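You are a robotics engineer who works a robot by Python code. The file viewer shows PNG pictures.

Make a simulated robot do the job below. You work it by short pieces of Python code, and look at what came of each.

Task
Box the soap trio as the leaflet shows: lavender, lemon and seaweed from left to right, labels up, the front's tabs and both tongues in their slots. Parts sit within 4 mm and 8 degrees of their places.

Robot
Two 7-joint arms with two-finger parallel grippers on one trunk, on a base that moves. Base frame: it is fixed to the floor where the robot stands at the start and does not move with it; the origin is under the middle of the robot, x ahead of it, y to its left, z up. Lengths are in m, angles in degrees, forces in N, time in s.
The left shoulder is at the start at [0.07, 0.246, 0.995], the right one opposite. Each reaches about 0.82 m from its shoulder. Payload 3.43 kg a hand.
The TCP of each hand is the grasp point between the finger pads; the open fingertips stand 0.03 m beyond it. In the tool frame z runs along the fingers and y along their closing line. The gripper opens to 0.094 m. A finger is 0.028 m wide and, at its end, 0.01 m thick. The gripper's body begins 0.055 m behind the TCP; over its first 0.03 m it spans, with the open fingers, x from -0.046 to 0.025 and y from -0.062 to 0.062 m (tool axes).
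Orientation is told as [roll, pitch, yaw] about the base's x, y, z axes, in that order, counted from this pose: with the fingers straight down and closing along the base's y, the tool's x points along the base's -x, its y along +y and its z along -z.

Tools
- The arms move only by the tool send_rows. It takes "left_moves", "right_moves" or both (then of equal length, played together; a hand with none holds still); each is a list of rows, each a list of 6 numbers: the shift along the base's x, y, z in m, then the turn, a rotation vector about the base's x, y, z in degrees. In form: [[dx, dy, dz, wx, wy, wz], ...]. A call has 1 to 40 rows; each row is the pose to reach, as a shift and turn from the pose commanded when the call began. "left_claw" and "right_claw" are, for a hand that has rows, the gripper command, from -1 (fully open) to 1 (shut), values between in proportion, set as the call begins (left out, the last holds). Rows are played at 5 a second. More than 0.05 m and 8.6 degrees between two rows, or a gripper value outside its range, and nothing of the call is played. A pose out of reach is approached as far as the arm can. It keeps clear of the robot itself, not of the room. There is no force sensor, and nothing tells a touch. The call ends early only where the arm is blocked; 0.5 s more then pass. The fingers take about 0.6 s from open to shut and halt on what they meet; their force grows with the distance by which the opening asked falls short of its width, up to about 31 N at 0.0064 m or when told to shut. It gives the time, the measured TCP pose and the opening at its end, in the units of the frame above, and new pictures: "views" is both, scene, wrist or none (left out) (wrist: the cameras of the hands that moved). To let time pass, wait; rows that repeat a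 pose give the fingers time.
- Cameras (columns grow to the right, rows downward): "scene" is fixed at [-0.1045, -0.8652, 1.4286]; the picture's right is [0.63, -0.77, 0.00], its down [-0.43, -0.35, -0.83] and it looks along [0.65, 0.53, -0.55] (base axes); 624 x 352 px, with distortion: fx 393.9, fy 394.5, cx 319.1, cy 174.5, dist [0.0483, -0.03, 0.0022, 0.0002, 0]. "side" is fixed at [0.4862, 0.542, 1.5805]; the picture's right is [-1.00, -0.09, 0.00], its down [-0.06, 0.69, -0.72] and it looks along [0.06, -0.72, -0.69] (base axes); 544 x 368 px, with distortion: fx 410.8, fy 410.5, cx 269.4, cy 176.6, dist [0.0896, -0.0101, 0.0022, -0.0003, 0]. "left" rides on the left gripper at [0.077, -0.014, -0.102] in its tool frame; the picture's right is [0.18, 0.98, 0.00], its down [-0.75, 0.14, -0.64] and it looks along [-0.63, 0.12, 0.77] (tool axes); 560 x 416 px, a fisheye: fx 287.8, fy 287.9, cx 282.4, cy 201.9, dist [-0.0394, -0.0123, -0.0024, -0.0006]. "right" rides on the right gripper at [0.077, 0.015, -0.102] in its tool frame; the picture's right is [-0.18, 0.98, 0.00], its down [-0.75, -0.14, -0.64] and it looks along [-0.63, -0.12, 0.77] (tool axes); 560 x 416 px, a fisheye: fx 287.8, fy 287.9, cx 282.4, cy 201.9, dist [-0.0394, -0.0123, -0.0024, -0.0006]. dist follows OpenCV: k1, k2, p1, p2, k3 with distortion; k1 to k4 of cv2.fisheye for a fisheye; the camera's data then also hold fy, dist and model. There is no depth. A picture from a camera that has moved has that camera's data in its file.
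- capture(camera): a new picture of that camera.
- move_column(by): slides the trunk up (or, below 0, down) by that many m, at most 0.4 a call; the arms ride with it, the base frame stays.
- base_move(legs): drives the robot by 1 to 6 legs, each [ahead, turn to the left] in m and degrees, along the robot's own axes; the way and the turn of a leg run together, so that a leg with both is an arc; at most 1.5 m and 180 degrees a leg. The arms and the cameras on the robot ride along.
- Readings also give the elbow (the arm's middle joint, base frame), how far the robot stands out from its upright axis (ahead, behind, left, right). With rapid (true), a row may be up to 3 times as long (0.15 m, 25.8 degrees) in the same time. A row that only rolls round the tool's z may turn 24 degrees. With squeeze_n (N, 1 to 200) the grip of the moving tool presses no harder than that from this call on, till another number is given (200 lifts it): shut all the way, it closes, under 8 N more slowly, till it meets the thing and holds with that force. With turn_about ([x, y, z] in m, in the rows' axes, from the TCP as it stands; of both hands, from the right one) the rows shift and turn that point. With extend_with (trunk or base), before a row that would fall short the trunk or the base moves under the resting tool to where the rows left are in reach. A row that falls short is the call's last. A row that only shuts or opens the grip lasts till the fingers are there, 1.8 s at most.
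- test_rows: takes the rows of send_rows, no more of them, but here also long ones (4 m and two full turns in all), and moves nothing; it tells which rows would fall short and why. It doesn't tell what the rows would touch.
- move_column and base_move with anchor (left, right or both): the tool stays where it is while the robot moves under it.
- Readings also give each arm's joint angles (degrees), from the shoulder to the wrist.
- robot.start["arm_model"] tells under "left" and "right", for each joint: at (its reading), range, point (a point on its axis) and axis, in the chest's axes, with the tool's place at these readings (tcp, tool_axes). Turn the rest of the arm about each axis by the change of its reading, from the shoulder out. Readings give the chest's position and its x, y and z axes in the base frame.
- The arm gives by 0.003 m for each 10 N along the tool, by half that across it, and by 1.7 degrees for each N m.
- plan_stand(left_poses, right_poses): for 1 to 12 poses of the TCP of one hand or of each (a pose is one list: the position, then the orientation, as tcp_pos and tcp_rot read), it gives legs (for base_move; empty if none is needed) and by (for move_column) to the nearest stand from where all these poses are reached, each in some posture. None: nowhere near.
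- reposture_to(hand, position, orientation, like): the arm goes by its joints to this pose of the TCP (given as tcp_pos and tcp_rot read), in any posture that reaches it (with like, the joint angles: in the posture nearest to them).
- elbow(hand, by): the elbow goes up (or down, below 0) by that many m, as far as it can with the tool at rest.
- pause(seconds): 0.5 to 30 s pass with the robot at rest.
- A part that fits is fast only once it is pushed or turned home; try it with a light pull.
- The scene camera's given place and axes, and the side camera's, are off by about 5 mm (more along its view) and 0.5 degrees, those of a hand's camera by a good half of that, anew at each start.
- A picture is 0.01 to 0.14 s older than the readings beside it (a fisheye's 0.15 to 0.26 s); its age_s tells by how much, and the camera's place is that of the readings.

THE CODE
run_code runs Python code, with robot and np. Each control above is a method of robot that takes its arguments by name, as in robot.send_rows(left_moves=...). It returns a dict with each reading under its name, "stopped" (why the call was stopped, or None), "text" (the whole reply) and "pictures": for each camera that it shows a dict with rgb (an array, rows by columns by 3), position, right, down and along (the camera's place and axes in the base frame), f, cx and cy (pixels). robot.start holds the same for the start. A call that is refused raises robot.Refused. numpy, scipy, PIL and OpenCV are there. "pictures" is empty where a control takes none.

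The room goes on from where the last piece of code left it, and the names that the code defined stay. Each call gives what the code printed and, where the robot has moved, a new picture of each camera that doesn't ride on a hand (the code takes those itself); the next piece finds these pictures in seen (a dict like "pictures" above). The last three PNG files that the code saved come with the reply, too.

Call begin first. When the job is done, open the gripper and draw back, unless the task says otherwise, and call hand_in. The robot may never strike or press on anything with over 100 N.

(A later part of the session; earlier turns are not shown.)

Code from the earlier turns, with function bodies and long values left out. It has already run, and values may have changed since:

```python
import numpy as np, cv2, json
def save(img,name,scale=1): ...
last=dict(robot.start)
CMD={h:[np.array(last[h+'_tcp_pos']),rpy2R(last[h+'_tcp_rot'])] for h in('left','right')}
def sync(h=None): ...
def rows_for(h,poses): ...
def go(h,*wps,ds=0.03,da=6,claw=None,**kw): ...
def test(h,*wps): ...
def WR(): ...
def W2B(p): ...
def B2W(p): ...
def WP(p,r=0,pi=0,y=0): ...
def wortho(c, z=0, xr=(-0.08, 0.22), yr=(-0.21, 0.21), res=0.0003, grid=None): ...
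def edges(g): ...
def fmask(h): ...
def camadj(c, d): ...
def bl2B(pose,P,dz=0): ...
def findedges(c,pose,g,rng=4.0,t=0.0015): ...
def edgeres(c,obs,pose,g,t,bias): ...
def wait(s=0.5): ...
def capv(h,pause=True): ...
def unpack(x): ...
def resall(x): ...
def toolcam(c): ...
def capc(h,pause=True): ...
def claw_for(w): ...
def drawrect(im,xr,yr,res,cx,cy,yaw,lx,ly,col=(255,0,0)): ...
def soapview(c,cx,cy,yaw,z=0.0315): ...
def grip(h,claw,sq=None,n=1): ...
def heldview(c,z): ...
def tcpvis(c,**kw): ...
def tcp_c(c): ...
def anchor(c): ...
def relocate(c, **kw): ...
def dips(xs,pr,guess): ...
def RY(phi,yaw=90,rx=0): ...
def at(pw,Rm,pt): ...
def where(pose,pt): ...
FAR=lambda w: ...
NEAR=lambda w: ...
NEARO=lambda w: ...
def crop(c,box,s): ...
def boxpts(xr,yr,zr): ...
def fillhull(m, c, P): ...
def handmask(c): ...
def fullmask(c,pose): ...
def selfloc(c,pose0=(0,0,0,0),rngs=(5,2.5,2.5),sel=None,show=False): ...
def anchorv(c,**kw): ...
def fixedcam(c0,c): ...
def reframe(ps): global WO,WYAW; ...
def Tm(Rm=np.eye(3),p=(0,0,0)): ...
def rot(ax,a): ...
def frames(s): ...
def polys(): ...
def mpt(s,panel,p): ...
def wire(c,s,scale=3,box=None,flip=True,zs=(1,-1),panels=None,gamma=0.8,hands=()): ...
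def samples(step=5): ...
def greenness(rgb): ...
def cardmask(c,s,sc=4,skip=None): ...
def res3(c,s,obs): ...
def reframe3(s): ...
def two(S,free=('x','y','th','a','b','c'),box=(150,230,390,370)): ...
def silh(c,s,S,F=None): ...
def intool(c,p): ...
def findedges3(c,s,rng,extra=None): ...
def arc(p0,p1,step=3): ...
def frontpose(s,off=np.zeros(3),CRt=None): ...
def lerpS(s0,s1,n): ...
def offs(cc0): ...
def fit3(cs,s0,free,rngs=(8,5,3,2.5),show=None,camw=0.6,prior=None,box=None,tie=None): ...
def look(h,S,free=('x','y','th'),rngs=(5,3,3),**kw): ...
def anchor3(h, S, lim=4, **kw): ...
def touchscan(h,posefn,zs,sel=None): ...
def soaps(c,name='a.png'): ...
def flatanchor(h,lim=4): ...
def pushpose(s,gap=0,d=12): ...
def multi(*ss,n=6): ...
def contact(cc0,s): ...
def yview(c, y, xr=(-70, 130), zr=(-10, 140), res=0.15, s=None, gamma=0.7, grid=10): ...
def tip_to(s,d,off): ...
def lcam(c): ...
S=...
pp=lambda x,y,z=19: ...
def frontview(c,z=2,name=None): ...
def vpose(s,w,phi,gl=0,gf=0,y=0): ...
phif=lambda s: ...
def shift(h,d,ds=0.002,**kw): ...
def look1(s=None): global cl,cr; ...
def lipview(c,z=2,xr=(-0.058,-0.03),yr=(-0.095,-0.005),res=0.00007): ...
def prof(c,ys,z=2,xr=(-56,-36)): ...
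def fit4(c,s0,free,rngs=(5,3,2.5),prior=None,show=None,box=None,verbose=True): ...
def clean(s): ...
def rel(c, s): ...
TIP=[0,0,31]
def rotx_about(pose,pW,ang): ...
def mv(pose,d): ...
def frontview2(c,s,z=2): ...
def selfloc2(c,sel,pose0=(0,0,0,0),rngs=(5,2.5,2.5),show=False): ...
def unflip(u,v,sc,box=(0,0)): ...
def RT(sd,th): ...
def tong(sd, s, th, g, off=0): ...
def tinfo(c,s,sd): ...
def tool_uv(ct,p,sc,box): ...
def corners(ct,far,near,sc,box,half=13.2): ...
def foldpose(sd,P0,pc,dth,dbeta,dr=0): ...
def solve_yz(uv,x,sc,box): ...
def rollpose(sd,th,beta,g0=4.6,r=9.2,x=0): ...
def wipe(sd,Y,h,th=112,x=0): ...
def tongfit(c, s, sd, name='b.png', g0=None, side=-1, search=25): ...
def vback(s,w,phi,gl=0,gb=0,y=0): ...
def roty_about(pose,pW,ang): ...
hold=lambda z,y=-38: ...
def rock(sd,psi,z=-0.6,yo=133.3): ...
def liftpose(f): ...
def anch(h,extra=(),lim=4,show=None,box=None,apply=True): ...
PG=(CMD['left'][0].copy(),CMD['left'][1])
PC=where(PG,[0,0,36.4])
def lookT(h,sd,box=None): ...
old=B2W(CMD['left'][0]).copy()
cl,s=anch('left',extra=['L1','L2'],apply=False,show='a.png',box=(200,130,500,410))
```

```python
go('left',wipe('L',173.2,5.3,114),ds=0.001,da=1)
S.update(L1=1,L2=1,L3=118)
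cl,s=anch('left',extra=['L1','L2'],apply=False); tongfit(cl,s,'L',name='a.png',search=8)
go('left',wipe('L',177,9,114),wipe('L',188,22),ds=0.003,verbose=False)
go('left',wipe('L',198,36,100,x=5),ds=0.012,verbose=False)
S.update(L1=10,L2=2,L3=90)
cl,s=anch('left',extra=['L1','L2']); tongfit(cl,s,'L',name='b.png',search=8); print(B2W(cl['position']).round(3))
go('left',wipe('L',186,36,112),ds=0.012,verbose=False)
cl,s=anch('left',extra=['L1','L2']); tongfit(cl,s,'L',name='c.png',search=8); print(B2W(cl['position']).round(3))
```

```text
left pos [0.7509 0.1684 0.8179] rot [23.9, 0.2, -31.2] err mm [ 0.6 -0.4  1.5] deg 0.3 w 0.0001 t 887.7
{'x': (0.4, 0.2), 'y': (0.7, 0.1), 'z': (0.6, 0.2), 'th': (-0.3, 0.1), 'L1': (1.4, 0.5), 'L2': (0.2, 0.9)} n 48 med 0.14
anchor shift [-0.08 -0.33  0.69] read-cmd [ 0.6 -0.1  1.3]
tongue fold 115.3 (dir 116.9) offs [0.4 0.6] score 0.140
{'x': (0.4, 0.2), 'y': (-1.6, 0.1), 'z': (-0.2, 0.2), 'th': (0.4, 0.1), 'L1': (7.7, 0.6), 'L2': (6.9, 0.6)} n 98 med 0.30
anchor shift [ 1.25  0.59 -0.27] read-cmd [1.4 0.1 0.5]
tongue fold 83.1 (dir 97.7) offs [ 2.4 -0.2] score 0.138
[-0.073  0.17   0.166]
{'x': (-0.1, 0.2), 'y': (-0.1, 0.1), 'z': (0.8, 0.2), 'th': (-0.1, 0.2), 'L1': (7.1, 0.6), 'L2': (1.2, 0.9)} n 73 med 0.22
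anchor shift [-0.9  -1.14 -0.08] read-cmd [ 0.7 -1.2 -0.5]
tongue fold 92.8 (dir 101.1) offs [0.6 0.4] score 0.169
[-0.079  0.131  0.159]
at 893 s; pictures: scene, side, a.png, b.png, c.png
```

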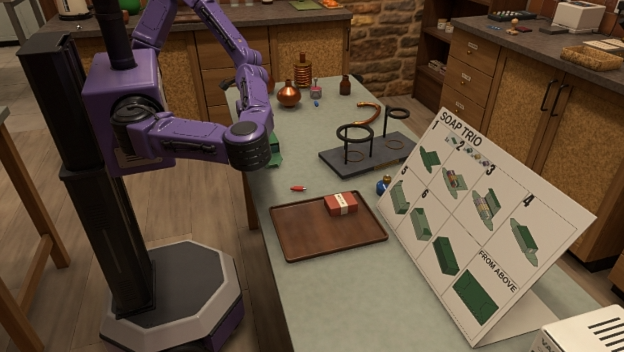

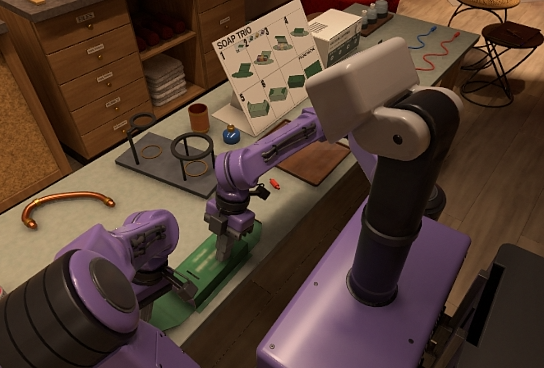

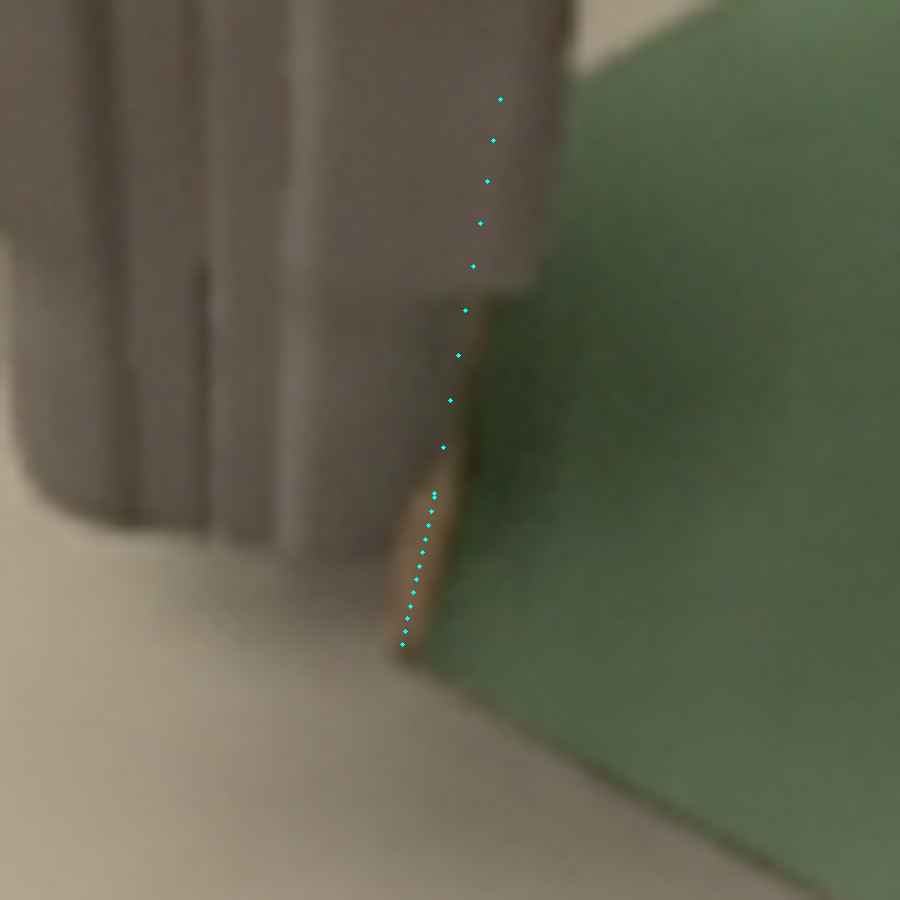

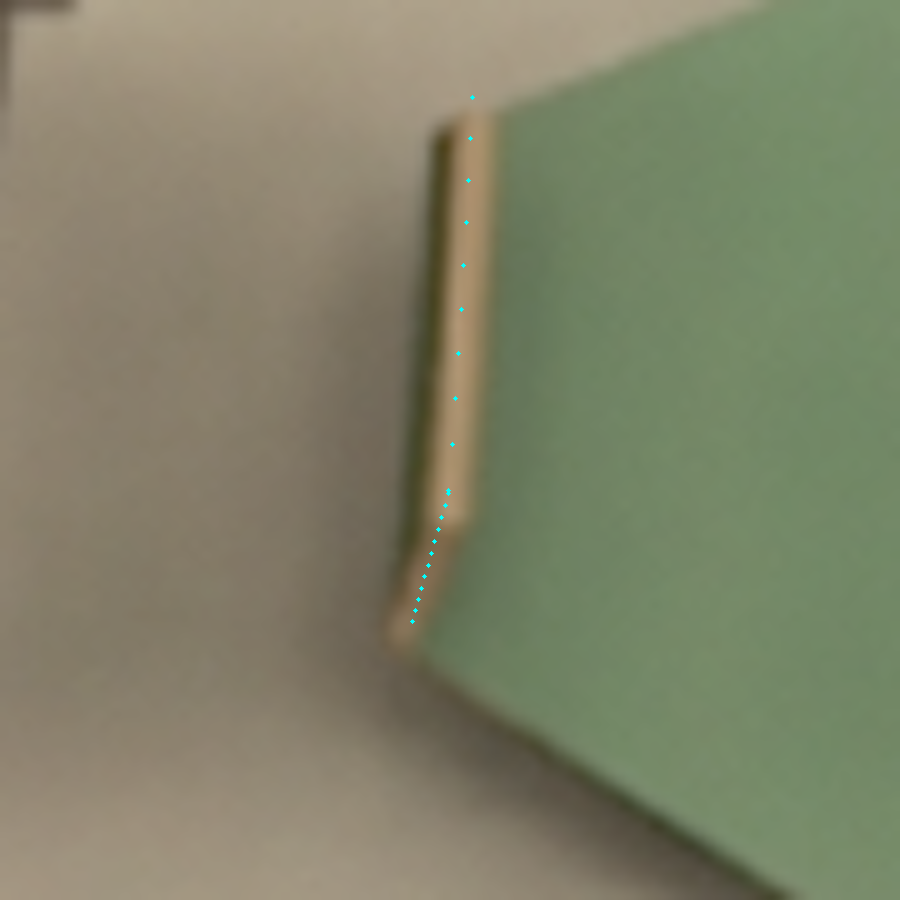

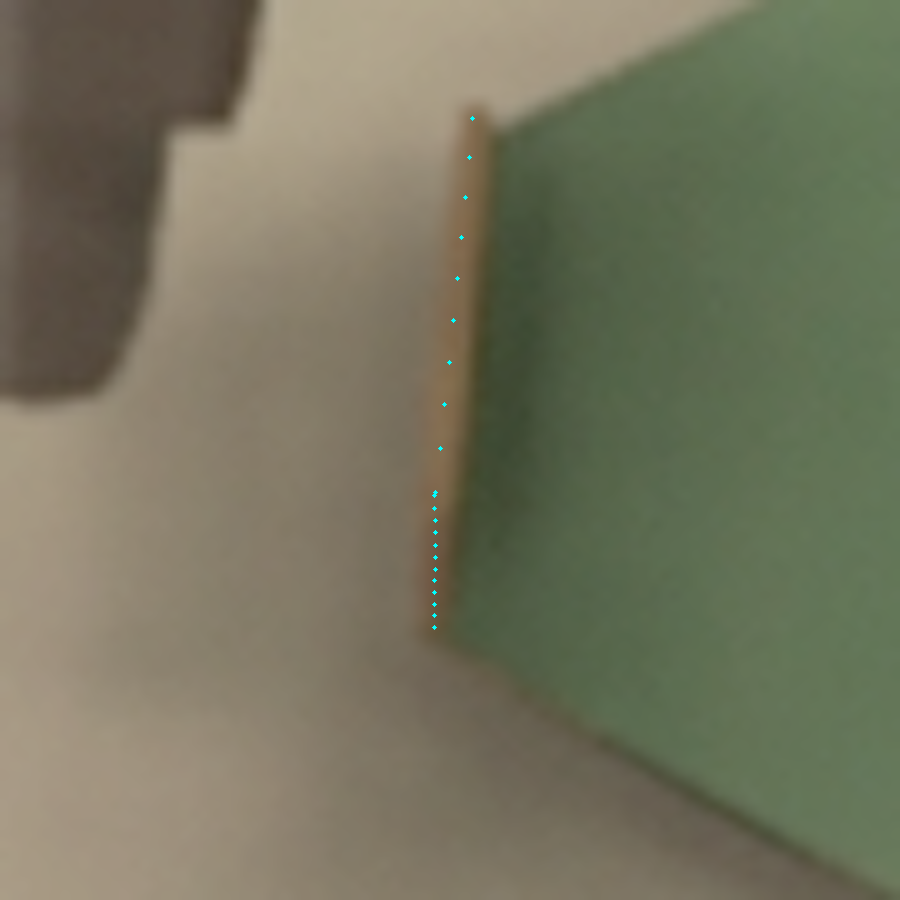

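```python
sync('right'); shift('right',[0,-5,25],ds=0.006,verbose=False)
go('right',at([-10,-110,110],RY(0,yaw=60,rx=15),TIP),at([0,-185,70],RT('R',75),TIP),claw=claw_for(0.015))
S.update(L1=7.5,L2=2,L3=92)
go('left',tong('L',S,101,22),claw=claw_for(0.015),ds=0.008)
cl,s=anch('left',extra=['L1','L2']); tinfo(cl,s,'L')
go('left',tong('L',S,101,5),ds=0.004)
cl,s=lookT('left','L')
```

```text
right pos [ 0.5601 -0.1391  0.8782] rot [15.2, -0.1, -31.3] err mm [-1.5  0.8 -0.9] deg 0.3 w 0.0152 t 898.0
left pos [0.7472 0.1608 0.8465] rot [10.9, 0.0, -31.4] err mm [ 1.1 -1.1  2.1] deg 0.1 w 0.0149 t 899.1
{'x': (0.5, 0.1), 'y': (-0.7, 0.1), 'z': (0.5, 0.1), 'th': (0.1, 0.1), 'L1': (7.3, 0.5), 'L2': (0.8, 1.0)} n 104 med 0.20
anchor shift [0.9  0.11 0.93] read-cmd [ 1.5 -0.1  1.9]
crease in tool [ 0.7 -0.4 55. ]
tip in tool [ 0.8 -0.2 44.5]
left pos [0.7471 0.1644 0.8261] rot [10.9, 0.0, -31.4] err mm [-0.8 -0.4 -0.5] deg 0.1 w 0.0149 t 900.9
{'x': (-0.9, 0.2), 'y': (-0.2, 0.1), 'z': (1.4, 0.2), 'th': (-0.1, 0.1), 'L1': (7.3, 0.5), 'L2': (1.7, 0.9)} n 79 med 0.20
anchor shift [-0.58  0.02 -0.21] read-cmd [-0.6 -0.8 -0.4]
crease in tool [-0.7  0.  35.2]
tip in tool [-0.6  0.  24.7]
w 0.0149
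theta 101.0 fold 92.0
at 901 s; pictures: scene, side, a.png, b.png
```

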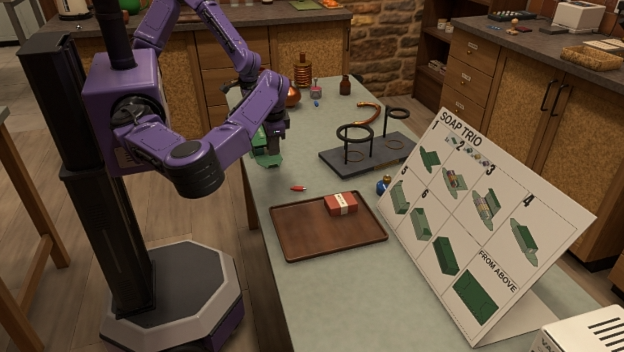

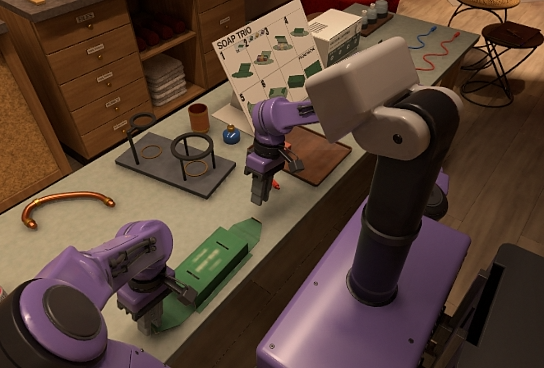

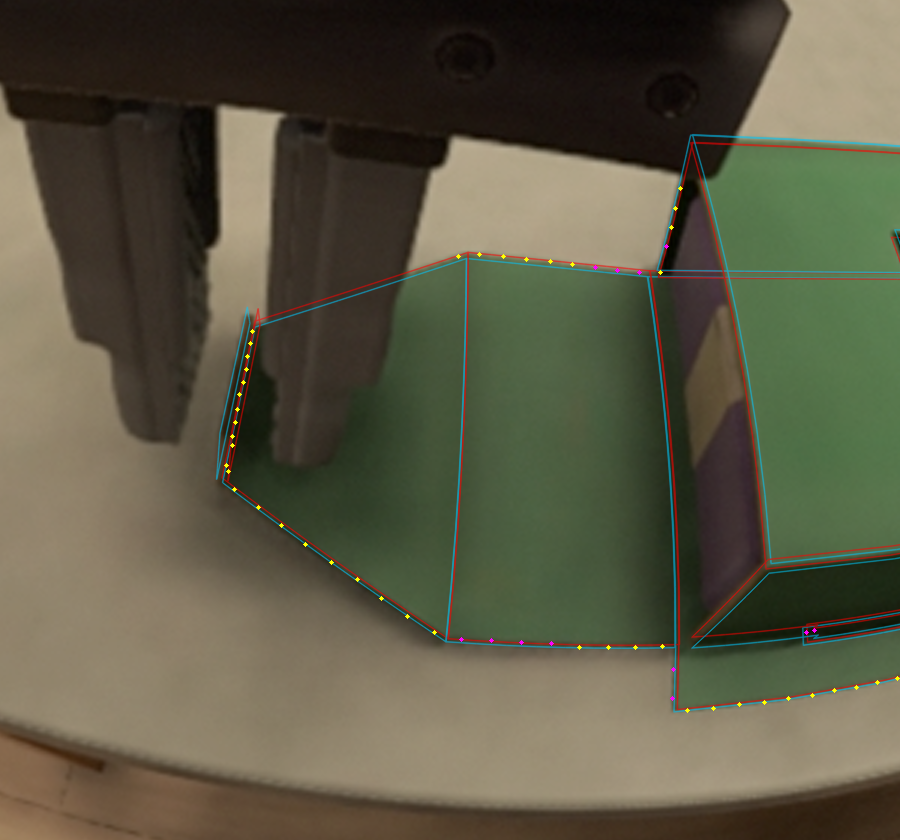

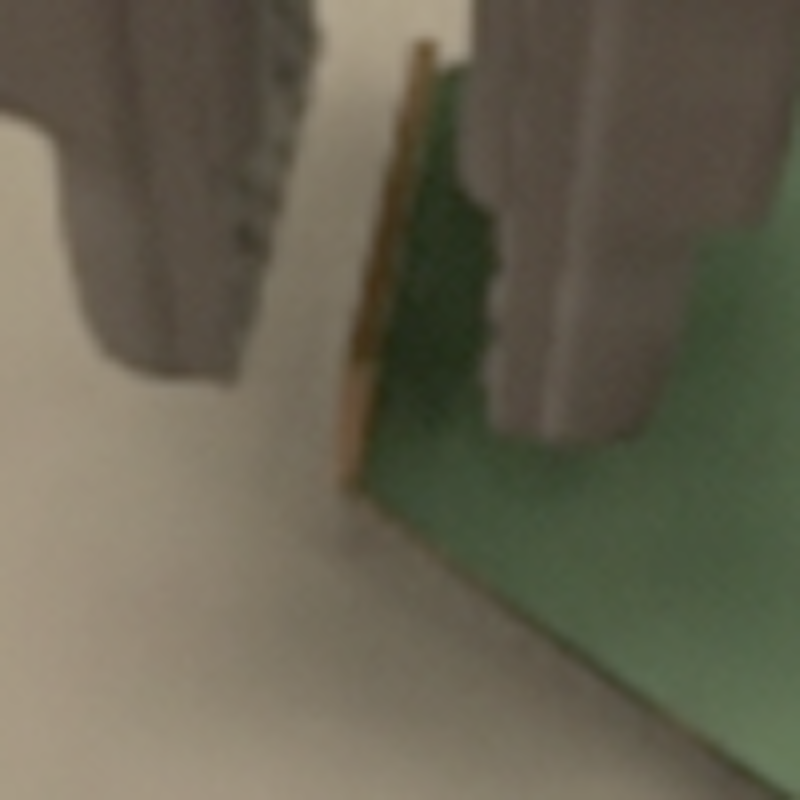

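```python
def raise_by_tongue(h,sd,dbeta,back):
    grip(h,1,20); print('w',last[h+'_width'])
    PG=(CMD[h][0].copy(),CMD[h][1]); PC=where(PG,[0,0,35.5])
    fp=lambda b,e: foldpose(sd,PG,PC,b+e,b,dr=-0.3*min(1,b/10))
    up=[fp(b,5*min(1,b/15)) for b in np.linspace(0,dbeta,11)[1:]]
    r=robot.test_rows(**{h+'_moves':rows_for(h,up)}); print(r['text'])
    if 'every row' not in r['text']: return
    go(h,*up,ds=0.012,da=5)
    s0=dict(S); S.update({sd+'1':S[sd+'1']+dbeta-3,sd+'2':8})
    c,s=lookT(h,sd); S.update(s0)
    go(h,*[fp(dbeta-back*f,5*(1-f)) for f in np.linspace(0,1,7)[1:]],ds=0.012,da=5)
    grip(h,claw_for(0.018),25)
    P=CMD[h]; go(h,(P[0]+P[1]@np.array([0,0,-0.022]),P[1]),ds=0.006)
raise_by_tongue('left','L',40,24)
S.update(L1=21,L2=2)
cl,s=anch('left',extra=['L1','L2'],apply=False,show='c.png',box=(200,130,500,410))
```

```text
left pos [0.7471 0.1641 0.8261] rot [11.0, 0.0, -31.3] err mm [-0.8 -0.7 -0.5] deg 0.2 w 0.0009 t 902.3
w 0.0009
every row is in reach
left pos [0.7216 0.1224 0.8612] rot [56.0, 0.1, -31.6] err mm [-0.5 -0.1 -0.2] deg 0.2 w 0.0009 t 906.1
{'x': (-1.8, 0.2), 'y': (-0.9, 0.4), 'z': (-0.0, 0.6), 'th': (-0.4, 0.1), 'L1': (40.9, 1.1), 'L2': (6.1, 2.0)} n 49 med 0.34
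anchor shift [-0.29  1.17 -0.48] read-cmd [-0.3 -0.2 -0.2]
crease in tool [-0.6 -1.1 40.3]
tip in tool [-0.5  0.2 29.9]
w 0.0009
theta 146.0 fold 99.1
left pos [0.7399 0.1528 0.8454] rot [27.1, 0.0, -31.6] err mm [ 0.3  1.7 -0.1] deg 0.2 w 0.0009 t 908.5
left pos [0.7399 0.1527 0.8454] rot [27.1, 0.0, -31.6] err mm [ 0.3  1.6 -0.1] deg 0.2 w 0.0181 t 909.0
left pos [0.7338 0.1433 0.8654] rot [27.1, 0.0, -31.7] err mm [-0.5  0.7  0.3] deg 0.3 w 0.0181 t 910.2
{'x': (-0.7, 0.1), 'y': (0.1, 0.1), 'z': (0.5, 0.2), 'th': (-0.2, 0.1), 'L1': (19.4, 0.5), 'L2': (3.4, 0.9)} n 94 med 0.16
anchor shift [-0.07  0.29  0.07] read-cmd [-0.6  0.3  0.1]
at 911 s; pictures: scene, side, a.png, b.png, c.png
```

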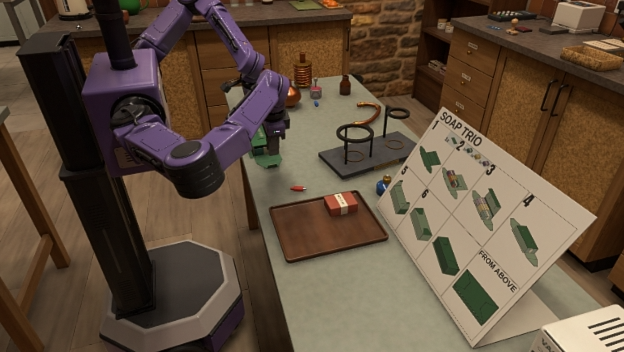

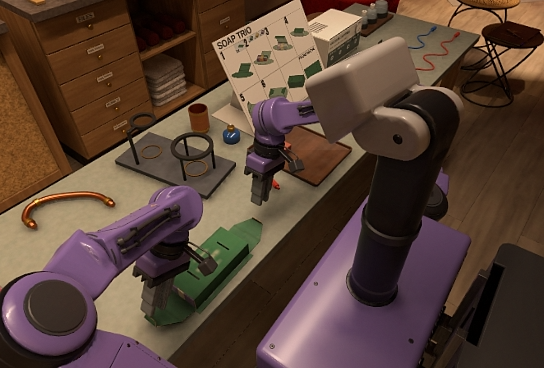

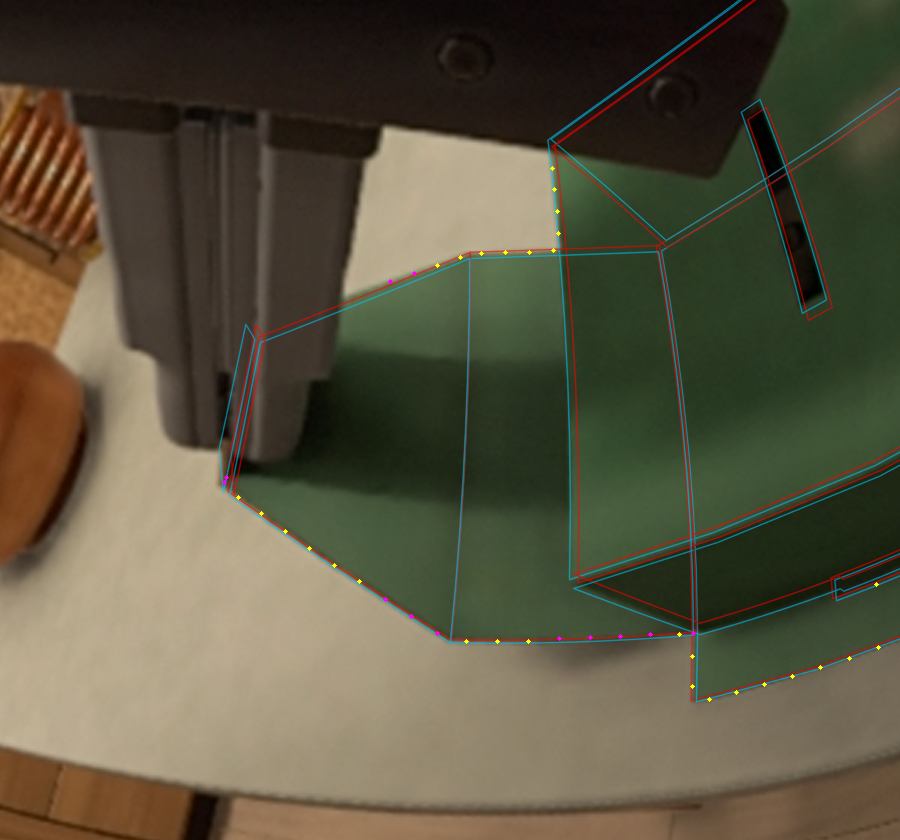

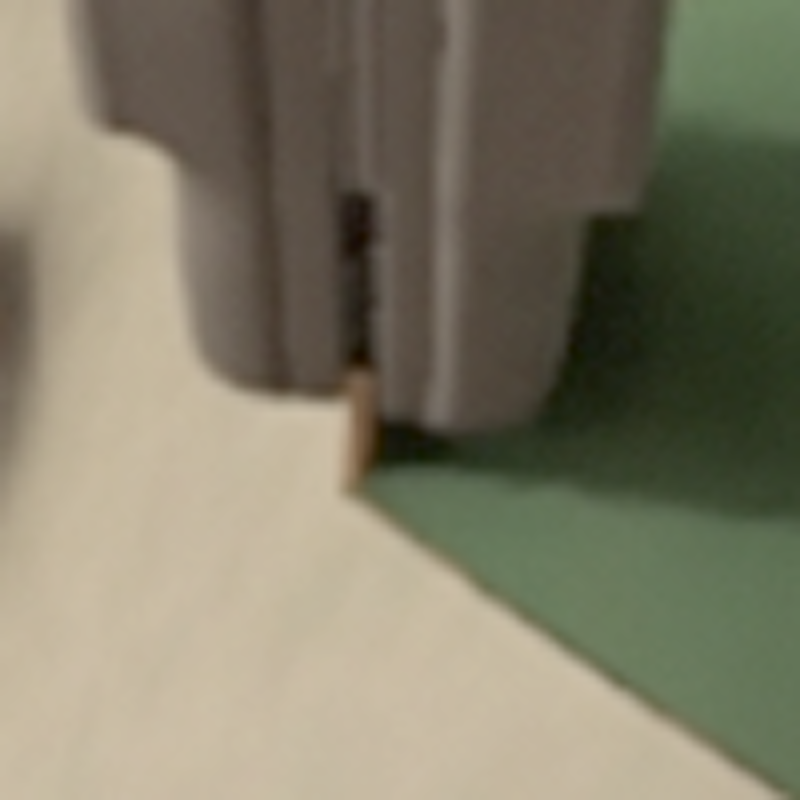

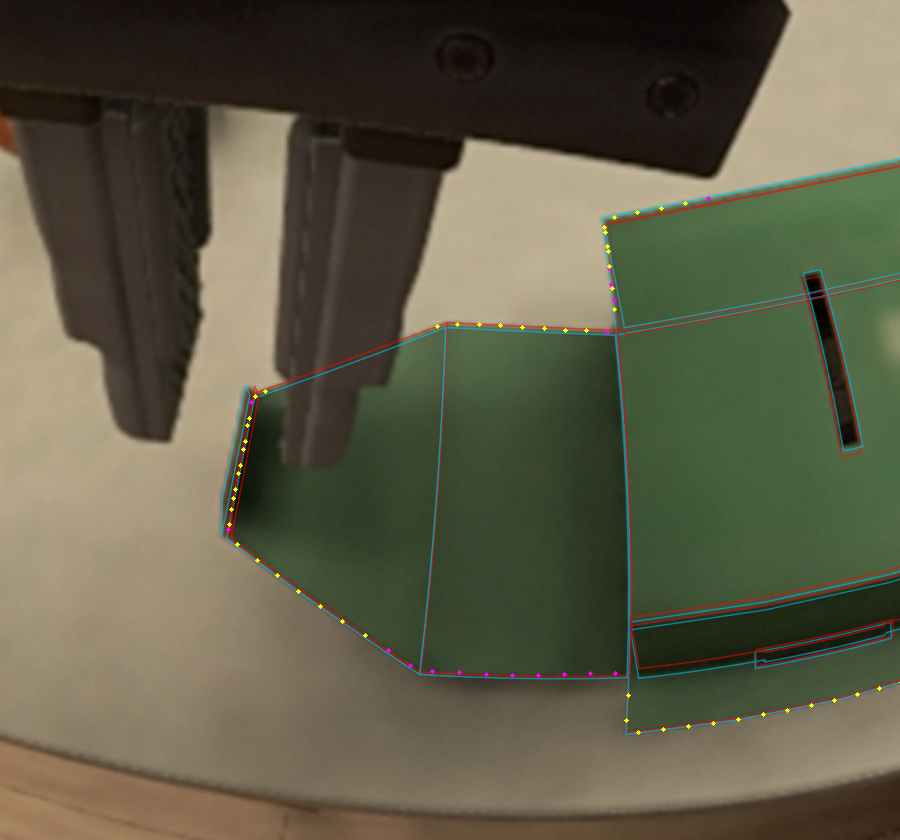

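```python
import inspect
for h in('left','right'):
    print(h,(B2W(CMD[h][0])*1e3).round(1),(WR().T@CMD[h][1]).round(2))
cs=robot.capture(camera='side')['pictures']['side']; save(cs['rgb'],'a.png',2)
cl=capc('left'); cr=capc('right')
save(np.ascontiguousarray(cl['rgb'][::-1,::-1]),'b.png',2); save(np.ascontiguousarray(cr['rgb'][::-1,::-1]),'c.png',2)
```

```text
left [ -0.  138.1  86. ] [[-1.   -0.   -0.  ]
 [ 0.    0.89  0.45]
 [ 0.    0.45 -0.89]]
right [  -0.  -193.    99.9] [[-1.    0.    0.  ]
 [ 0.    0.97  0.26]
 [ 0.    0.26 -0.97]]
at 912 s; pictures: scene, side, a.png, b.png, c.png
```

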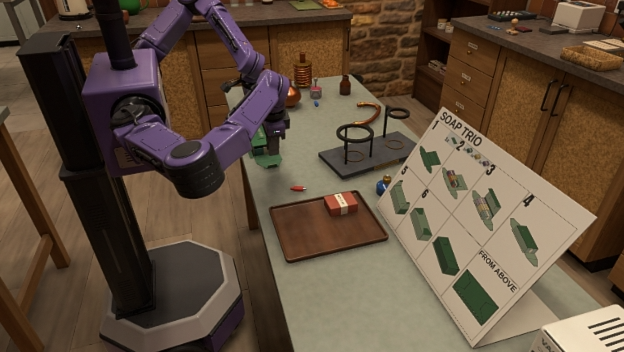

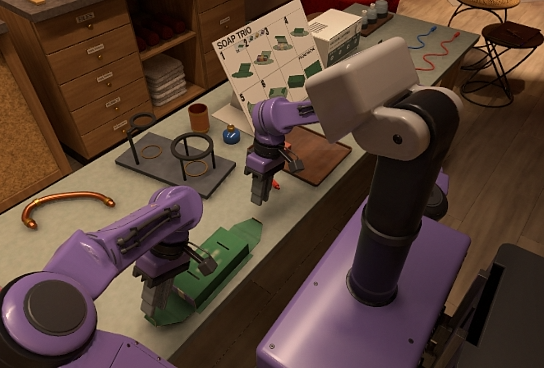

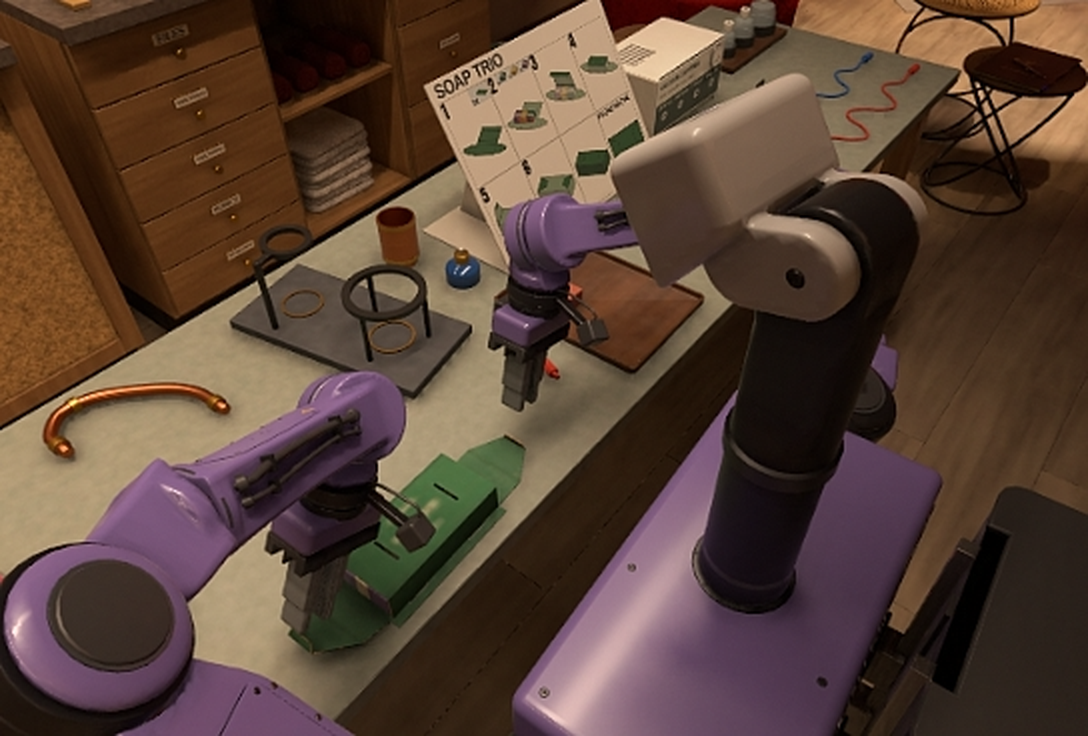

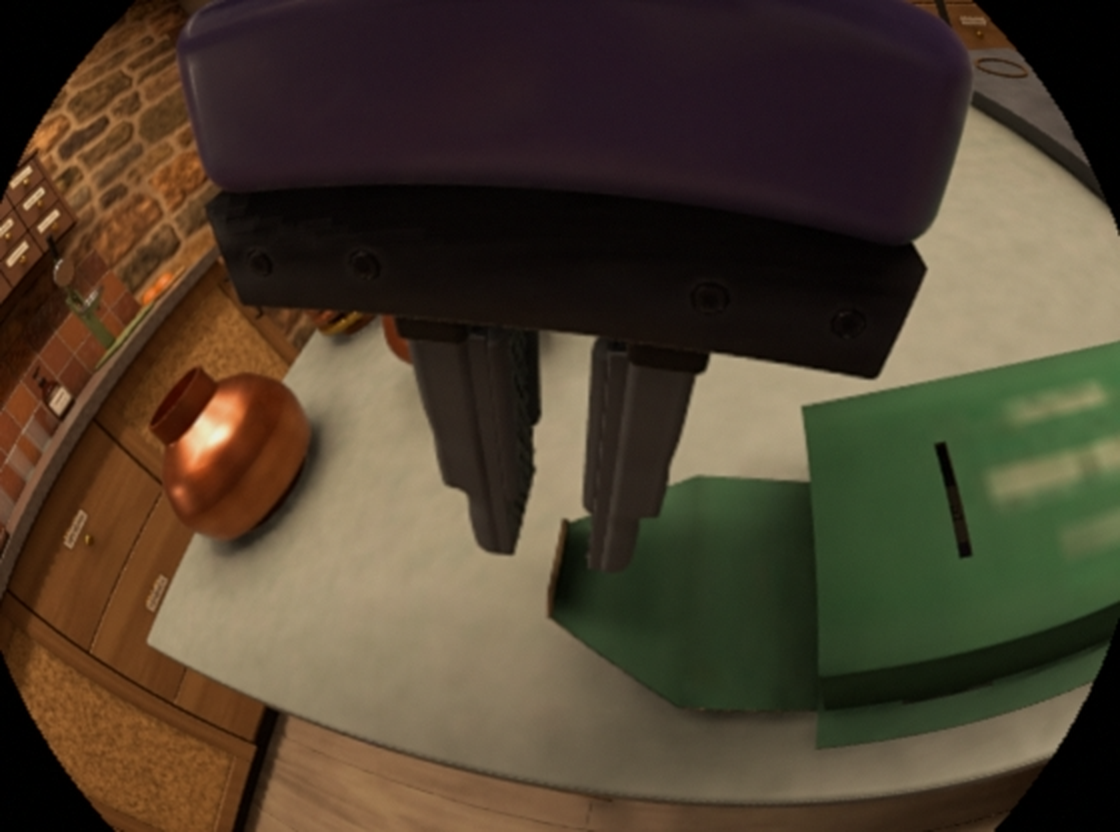

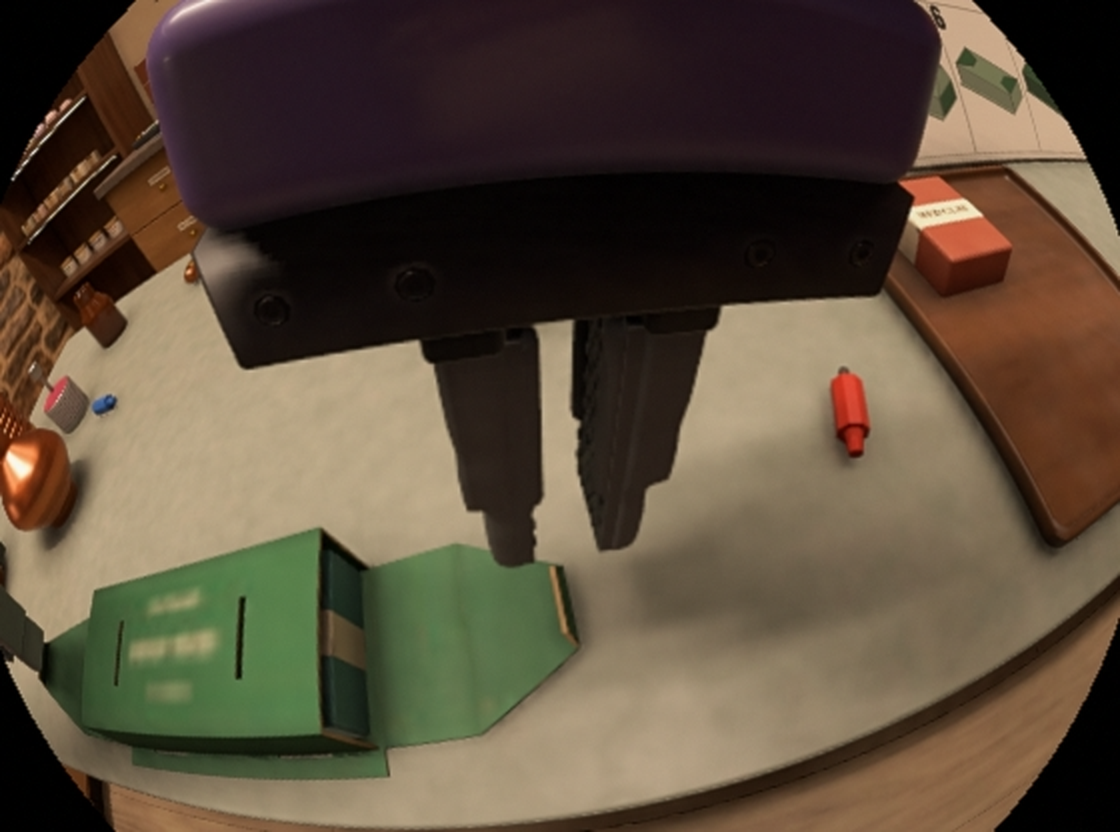

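```python
p1=mv(CMD['left'],[0,0,25]); p2=at([0,185,95],RT('L',80),TIP)
test('left',p1,p2)
go('left',p1,p2,ds=0.015,da=5)
P=tong('R',S,97,24); test('right',P)
go('right',P,ds=0.012,da=5)
c,s=anch('right',extra=['R1','R2'],show='a.png',box=(60,130,360,410),apply=False); tinfo(c,s,'R')
tongfit(c,s,'R')
```

```text
every row is in reach
left pos [0.7619 0.1872 0.9027] rot [-9.9, 0.1, -31.7] err mm [ 0.3  0.  -1.9] deg 0.3 w 0.0181 t 914.2
every row is in reach
right pos [ 0.5771 -0.1135  0.8371] rot [-7.2, -0.2, -31.3] err mm [0.9 2.5 0.2] deg 0.3 w 0.0152 t 915.8
{'x': (-0.1, 0.1), 'y': (1.1, 0.1), 'z': (0.5, 0.2), 'th': (-0.1, 0.1), 'R1': (1.6, 0.5), 'R2': (3.5, 1.0)} n 92 med 0.21
anchor shift [ 1.54  1.67 -0.64] read-cmd [-0.4  2.6  0.6]
crease in tool [ 1.6 -1.7 51.8]
tip in tool [ 1.6 -1.  41.4]
tongue fold 96.4 (dir 101.6) offs [0.8 0.7] score 0.154
at 916 s; pictures: scene, side, a.png, b.png
```

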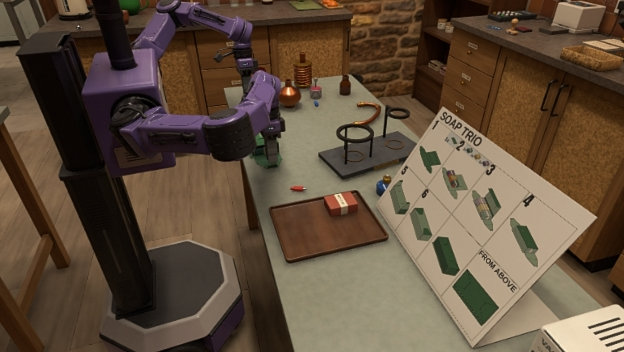

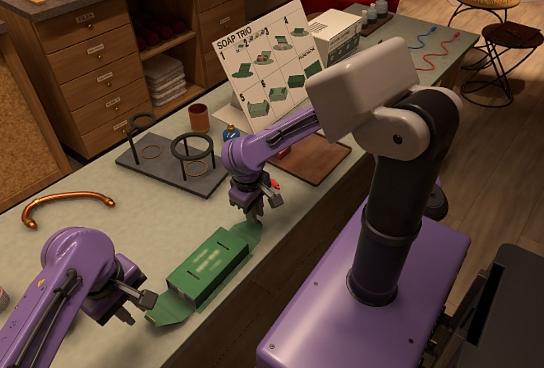

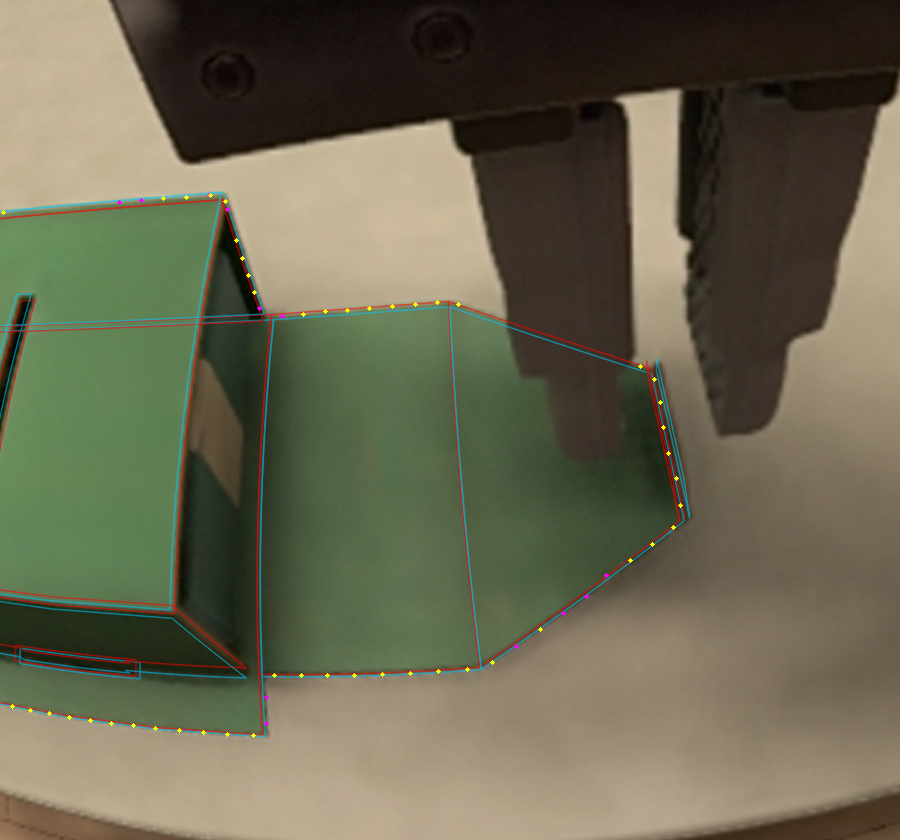

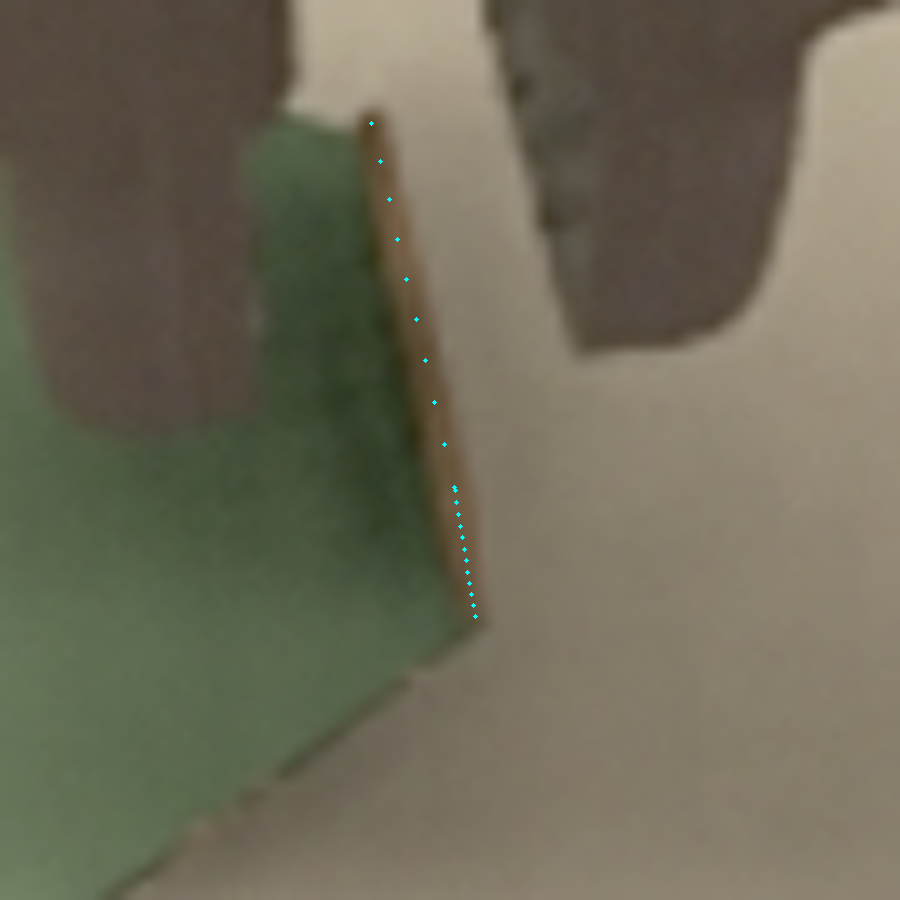

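```python
P=CMD['right']
pc=where(P,[1.6,-2.3,51.2])
P2=at(pc,RT('R',99),[0,0,44])
P3=at(pc,RT('R',99),[0,0,37])
go('right',P2,P3,ds=0.004,da=3)
c,s=lookT('right','R')
```

```text
right pos [ 0.5742 -0.1177  0.8207] rot [-8.9, 0.1, -31.2] err mm [ 0.8 -0.2 -2.2] deg 0.3 w 0.0152 t 917.5
{'x': (-0.2, 0.2), 'y': (-0.9, 0.1), 'z': (-0.1, 0.2), 'th': (-0.1, 0.1), 'R1': (1.7, 0.5), 'R2': (4.6, 1.0)} n 70 med 0.13
anchor shift [ 0.95  0.66 -1.96] read-cmd [ 0.9  0.2 -2.2]
crease in tool [-0.7  1.1 35.3]
tip in tool [-0.7  1.7 24.9]
w 0.0152
theta 98.9 fold 92.6
at 918 s; pictures: scene, side, a.png, b.png
```

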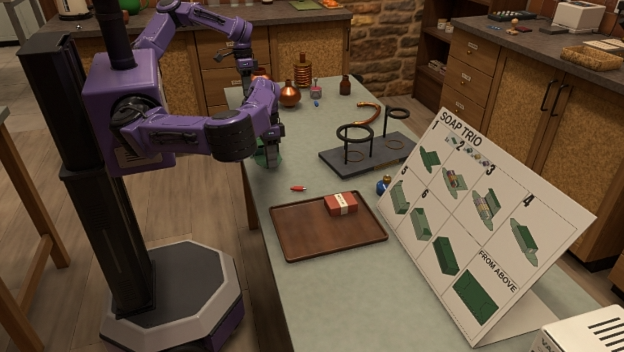

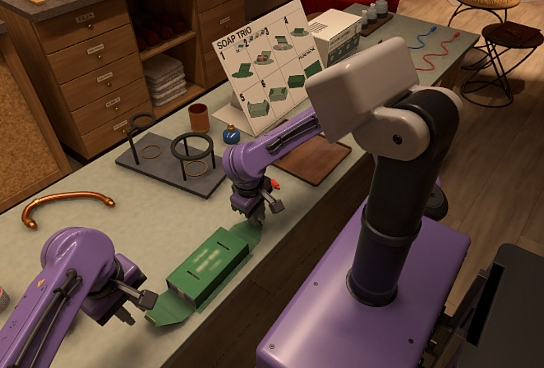

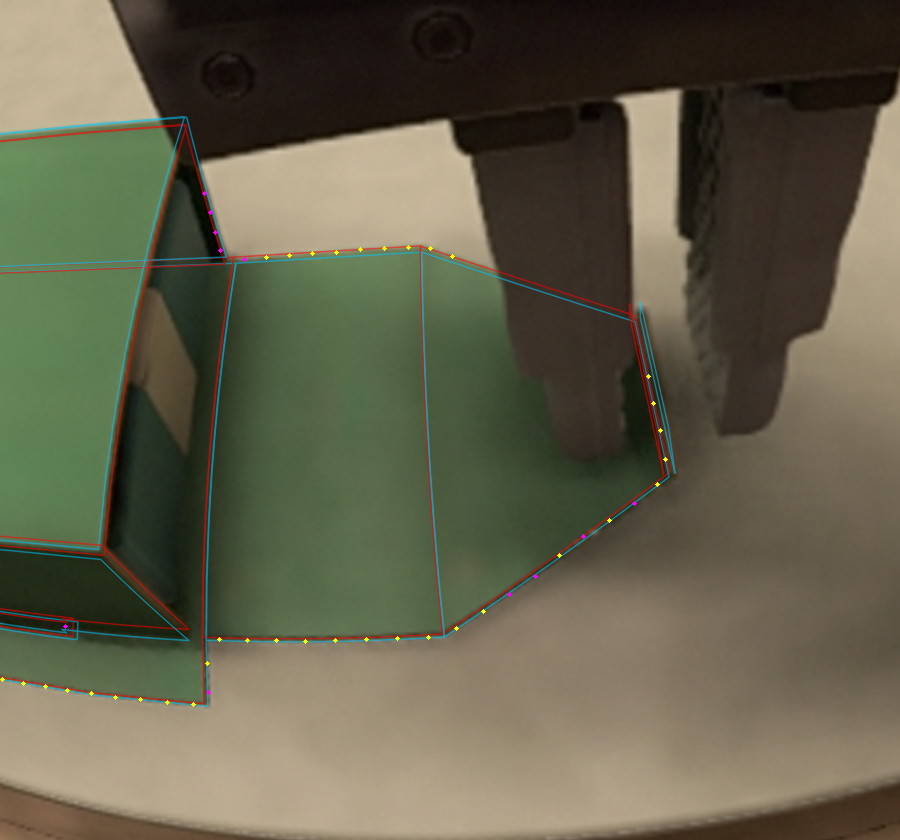

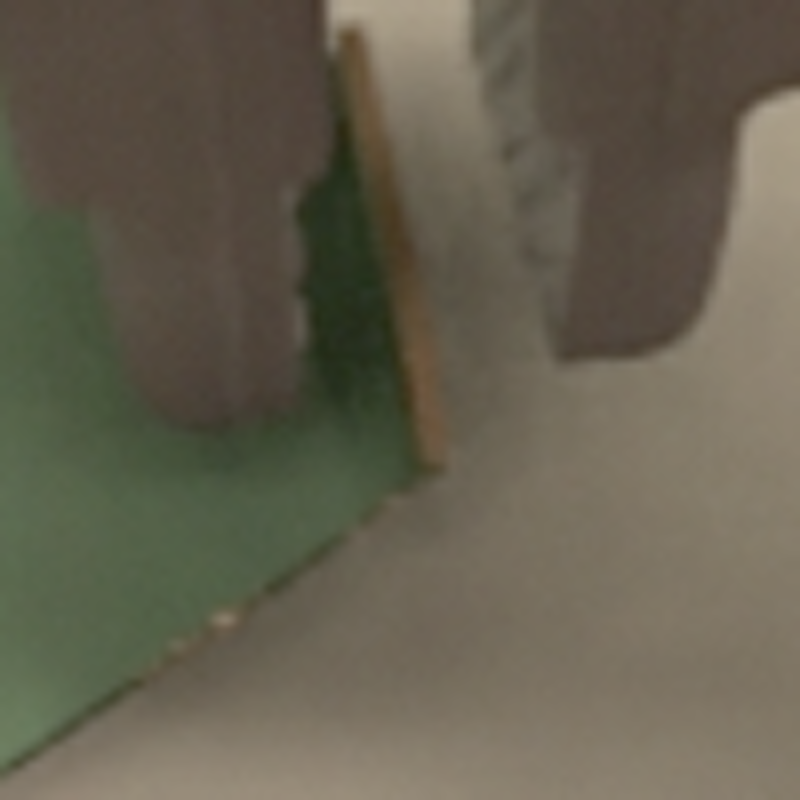

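```python
shift('right',[0,0,0.6])
raise_by_tongue('right','R',45,24)
S.update(R1=21,R2=3)
c,s=anch('right',extra=['R1','R2'],show='c.png',box=(20,100,380,410),apply=False); tinfo(c,s,'R')
```

```text
right pos [ 0.5733 -0.117   0.8221] rot [-8.9, 0.0, -31.2] err mm [-0.1  0.5 -1.4] deg 0.3 w 0.0152 t 918.5
right pos [ 0.5734 -0.1173  0.8219] rot [-8.9, 0.0, -31.3] err mm [ 0.   0.2 -1.6] deg 0.2 w 0.0008 t 919.2
w 0.0008
every row is in reach
right pos [ 0.6028 -0.0708  0.8634] rot [-58.9, 0.0, -31.4] err mm [ 0.4 -0.8 -0.4] deg 0.1 w 0.0008 t 922.4
{'x': (-0.7, 0.3), 'y': (-1.0, 0.5), 'z': (0.5, 0.6), 'th': (0.1, 0.2), 'R1': (44.0, 1.2), 'R2': (8.9, 1.8)} n 53 med 0.29
anchor shift [ 1.33  1.57 -0.35] read-cmd [ 0.7 -0.1 -0.1]
crease in tool [-0.3  1.2 39.5]
tip in tool [-0.3  1.2 29. ]
w 0.0008
theta 148.9 fold 96.0
right pos [ 0.5846 -0.0989  0.849 ] rot [-30.4, 0.1, -31.2] err mm [0.3 0.7 0.3] deg 0.5 w 0.0008 t 924.7
right pos [ 0.5846 -0.0992  0.8478] rot [-30.5, 0.1, -31.2] err mm [ 0.3  0.4 -0.9] deg 0.6 w 0.018 t 925.2
right pos [ 0.5913 -0.0896  0.867 ] rot [-30.5, 0.1, -31.2] err mm [ 1.2  0.6 -0.8] deg 0.6 w 0.018 t 926.5
{'x': (-1.0, 0.1), 'y': (-1.6, 0.1), 'z': (-0.4, 0.2), 'th': (0.1, 0.1), 'R1': (23.7, 0.7), 'R2': (1.2, 1.5)} n 85 med 0.29
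anchor shift [ 1.99  2.24 -1.6 ] read-cmd [ 0.7  1.1 -0.9]
crease in tool [ 0.5 -0.4 60.5]
tip in tool [ 0.5 -0.3 50. ]
at 927 s; pictures: scene, side, a.png, b.png, c.png
```

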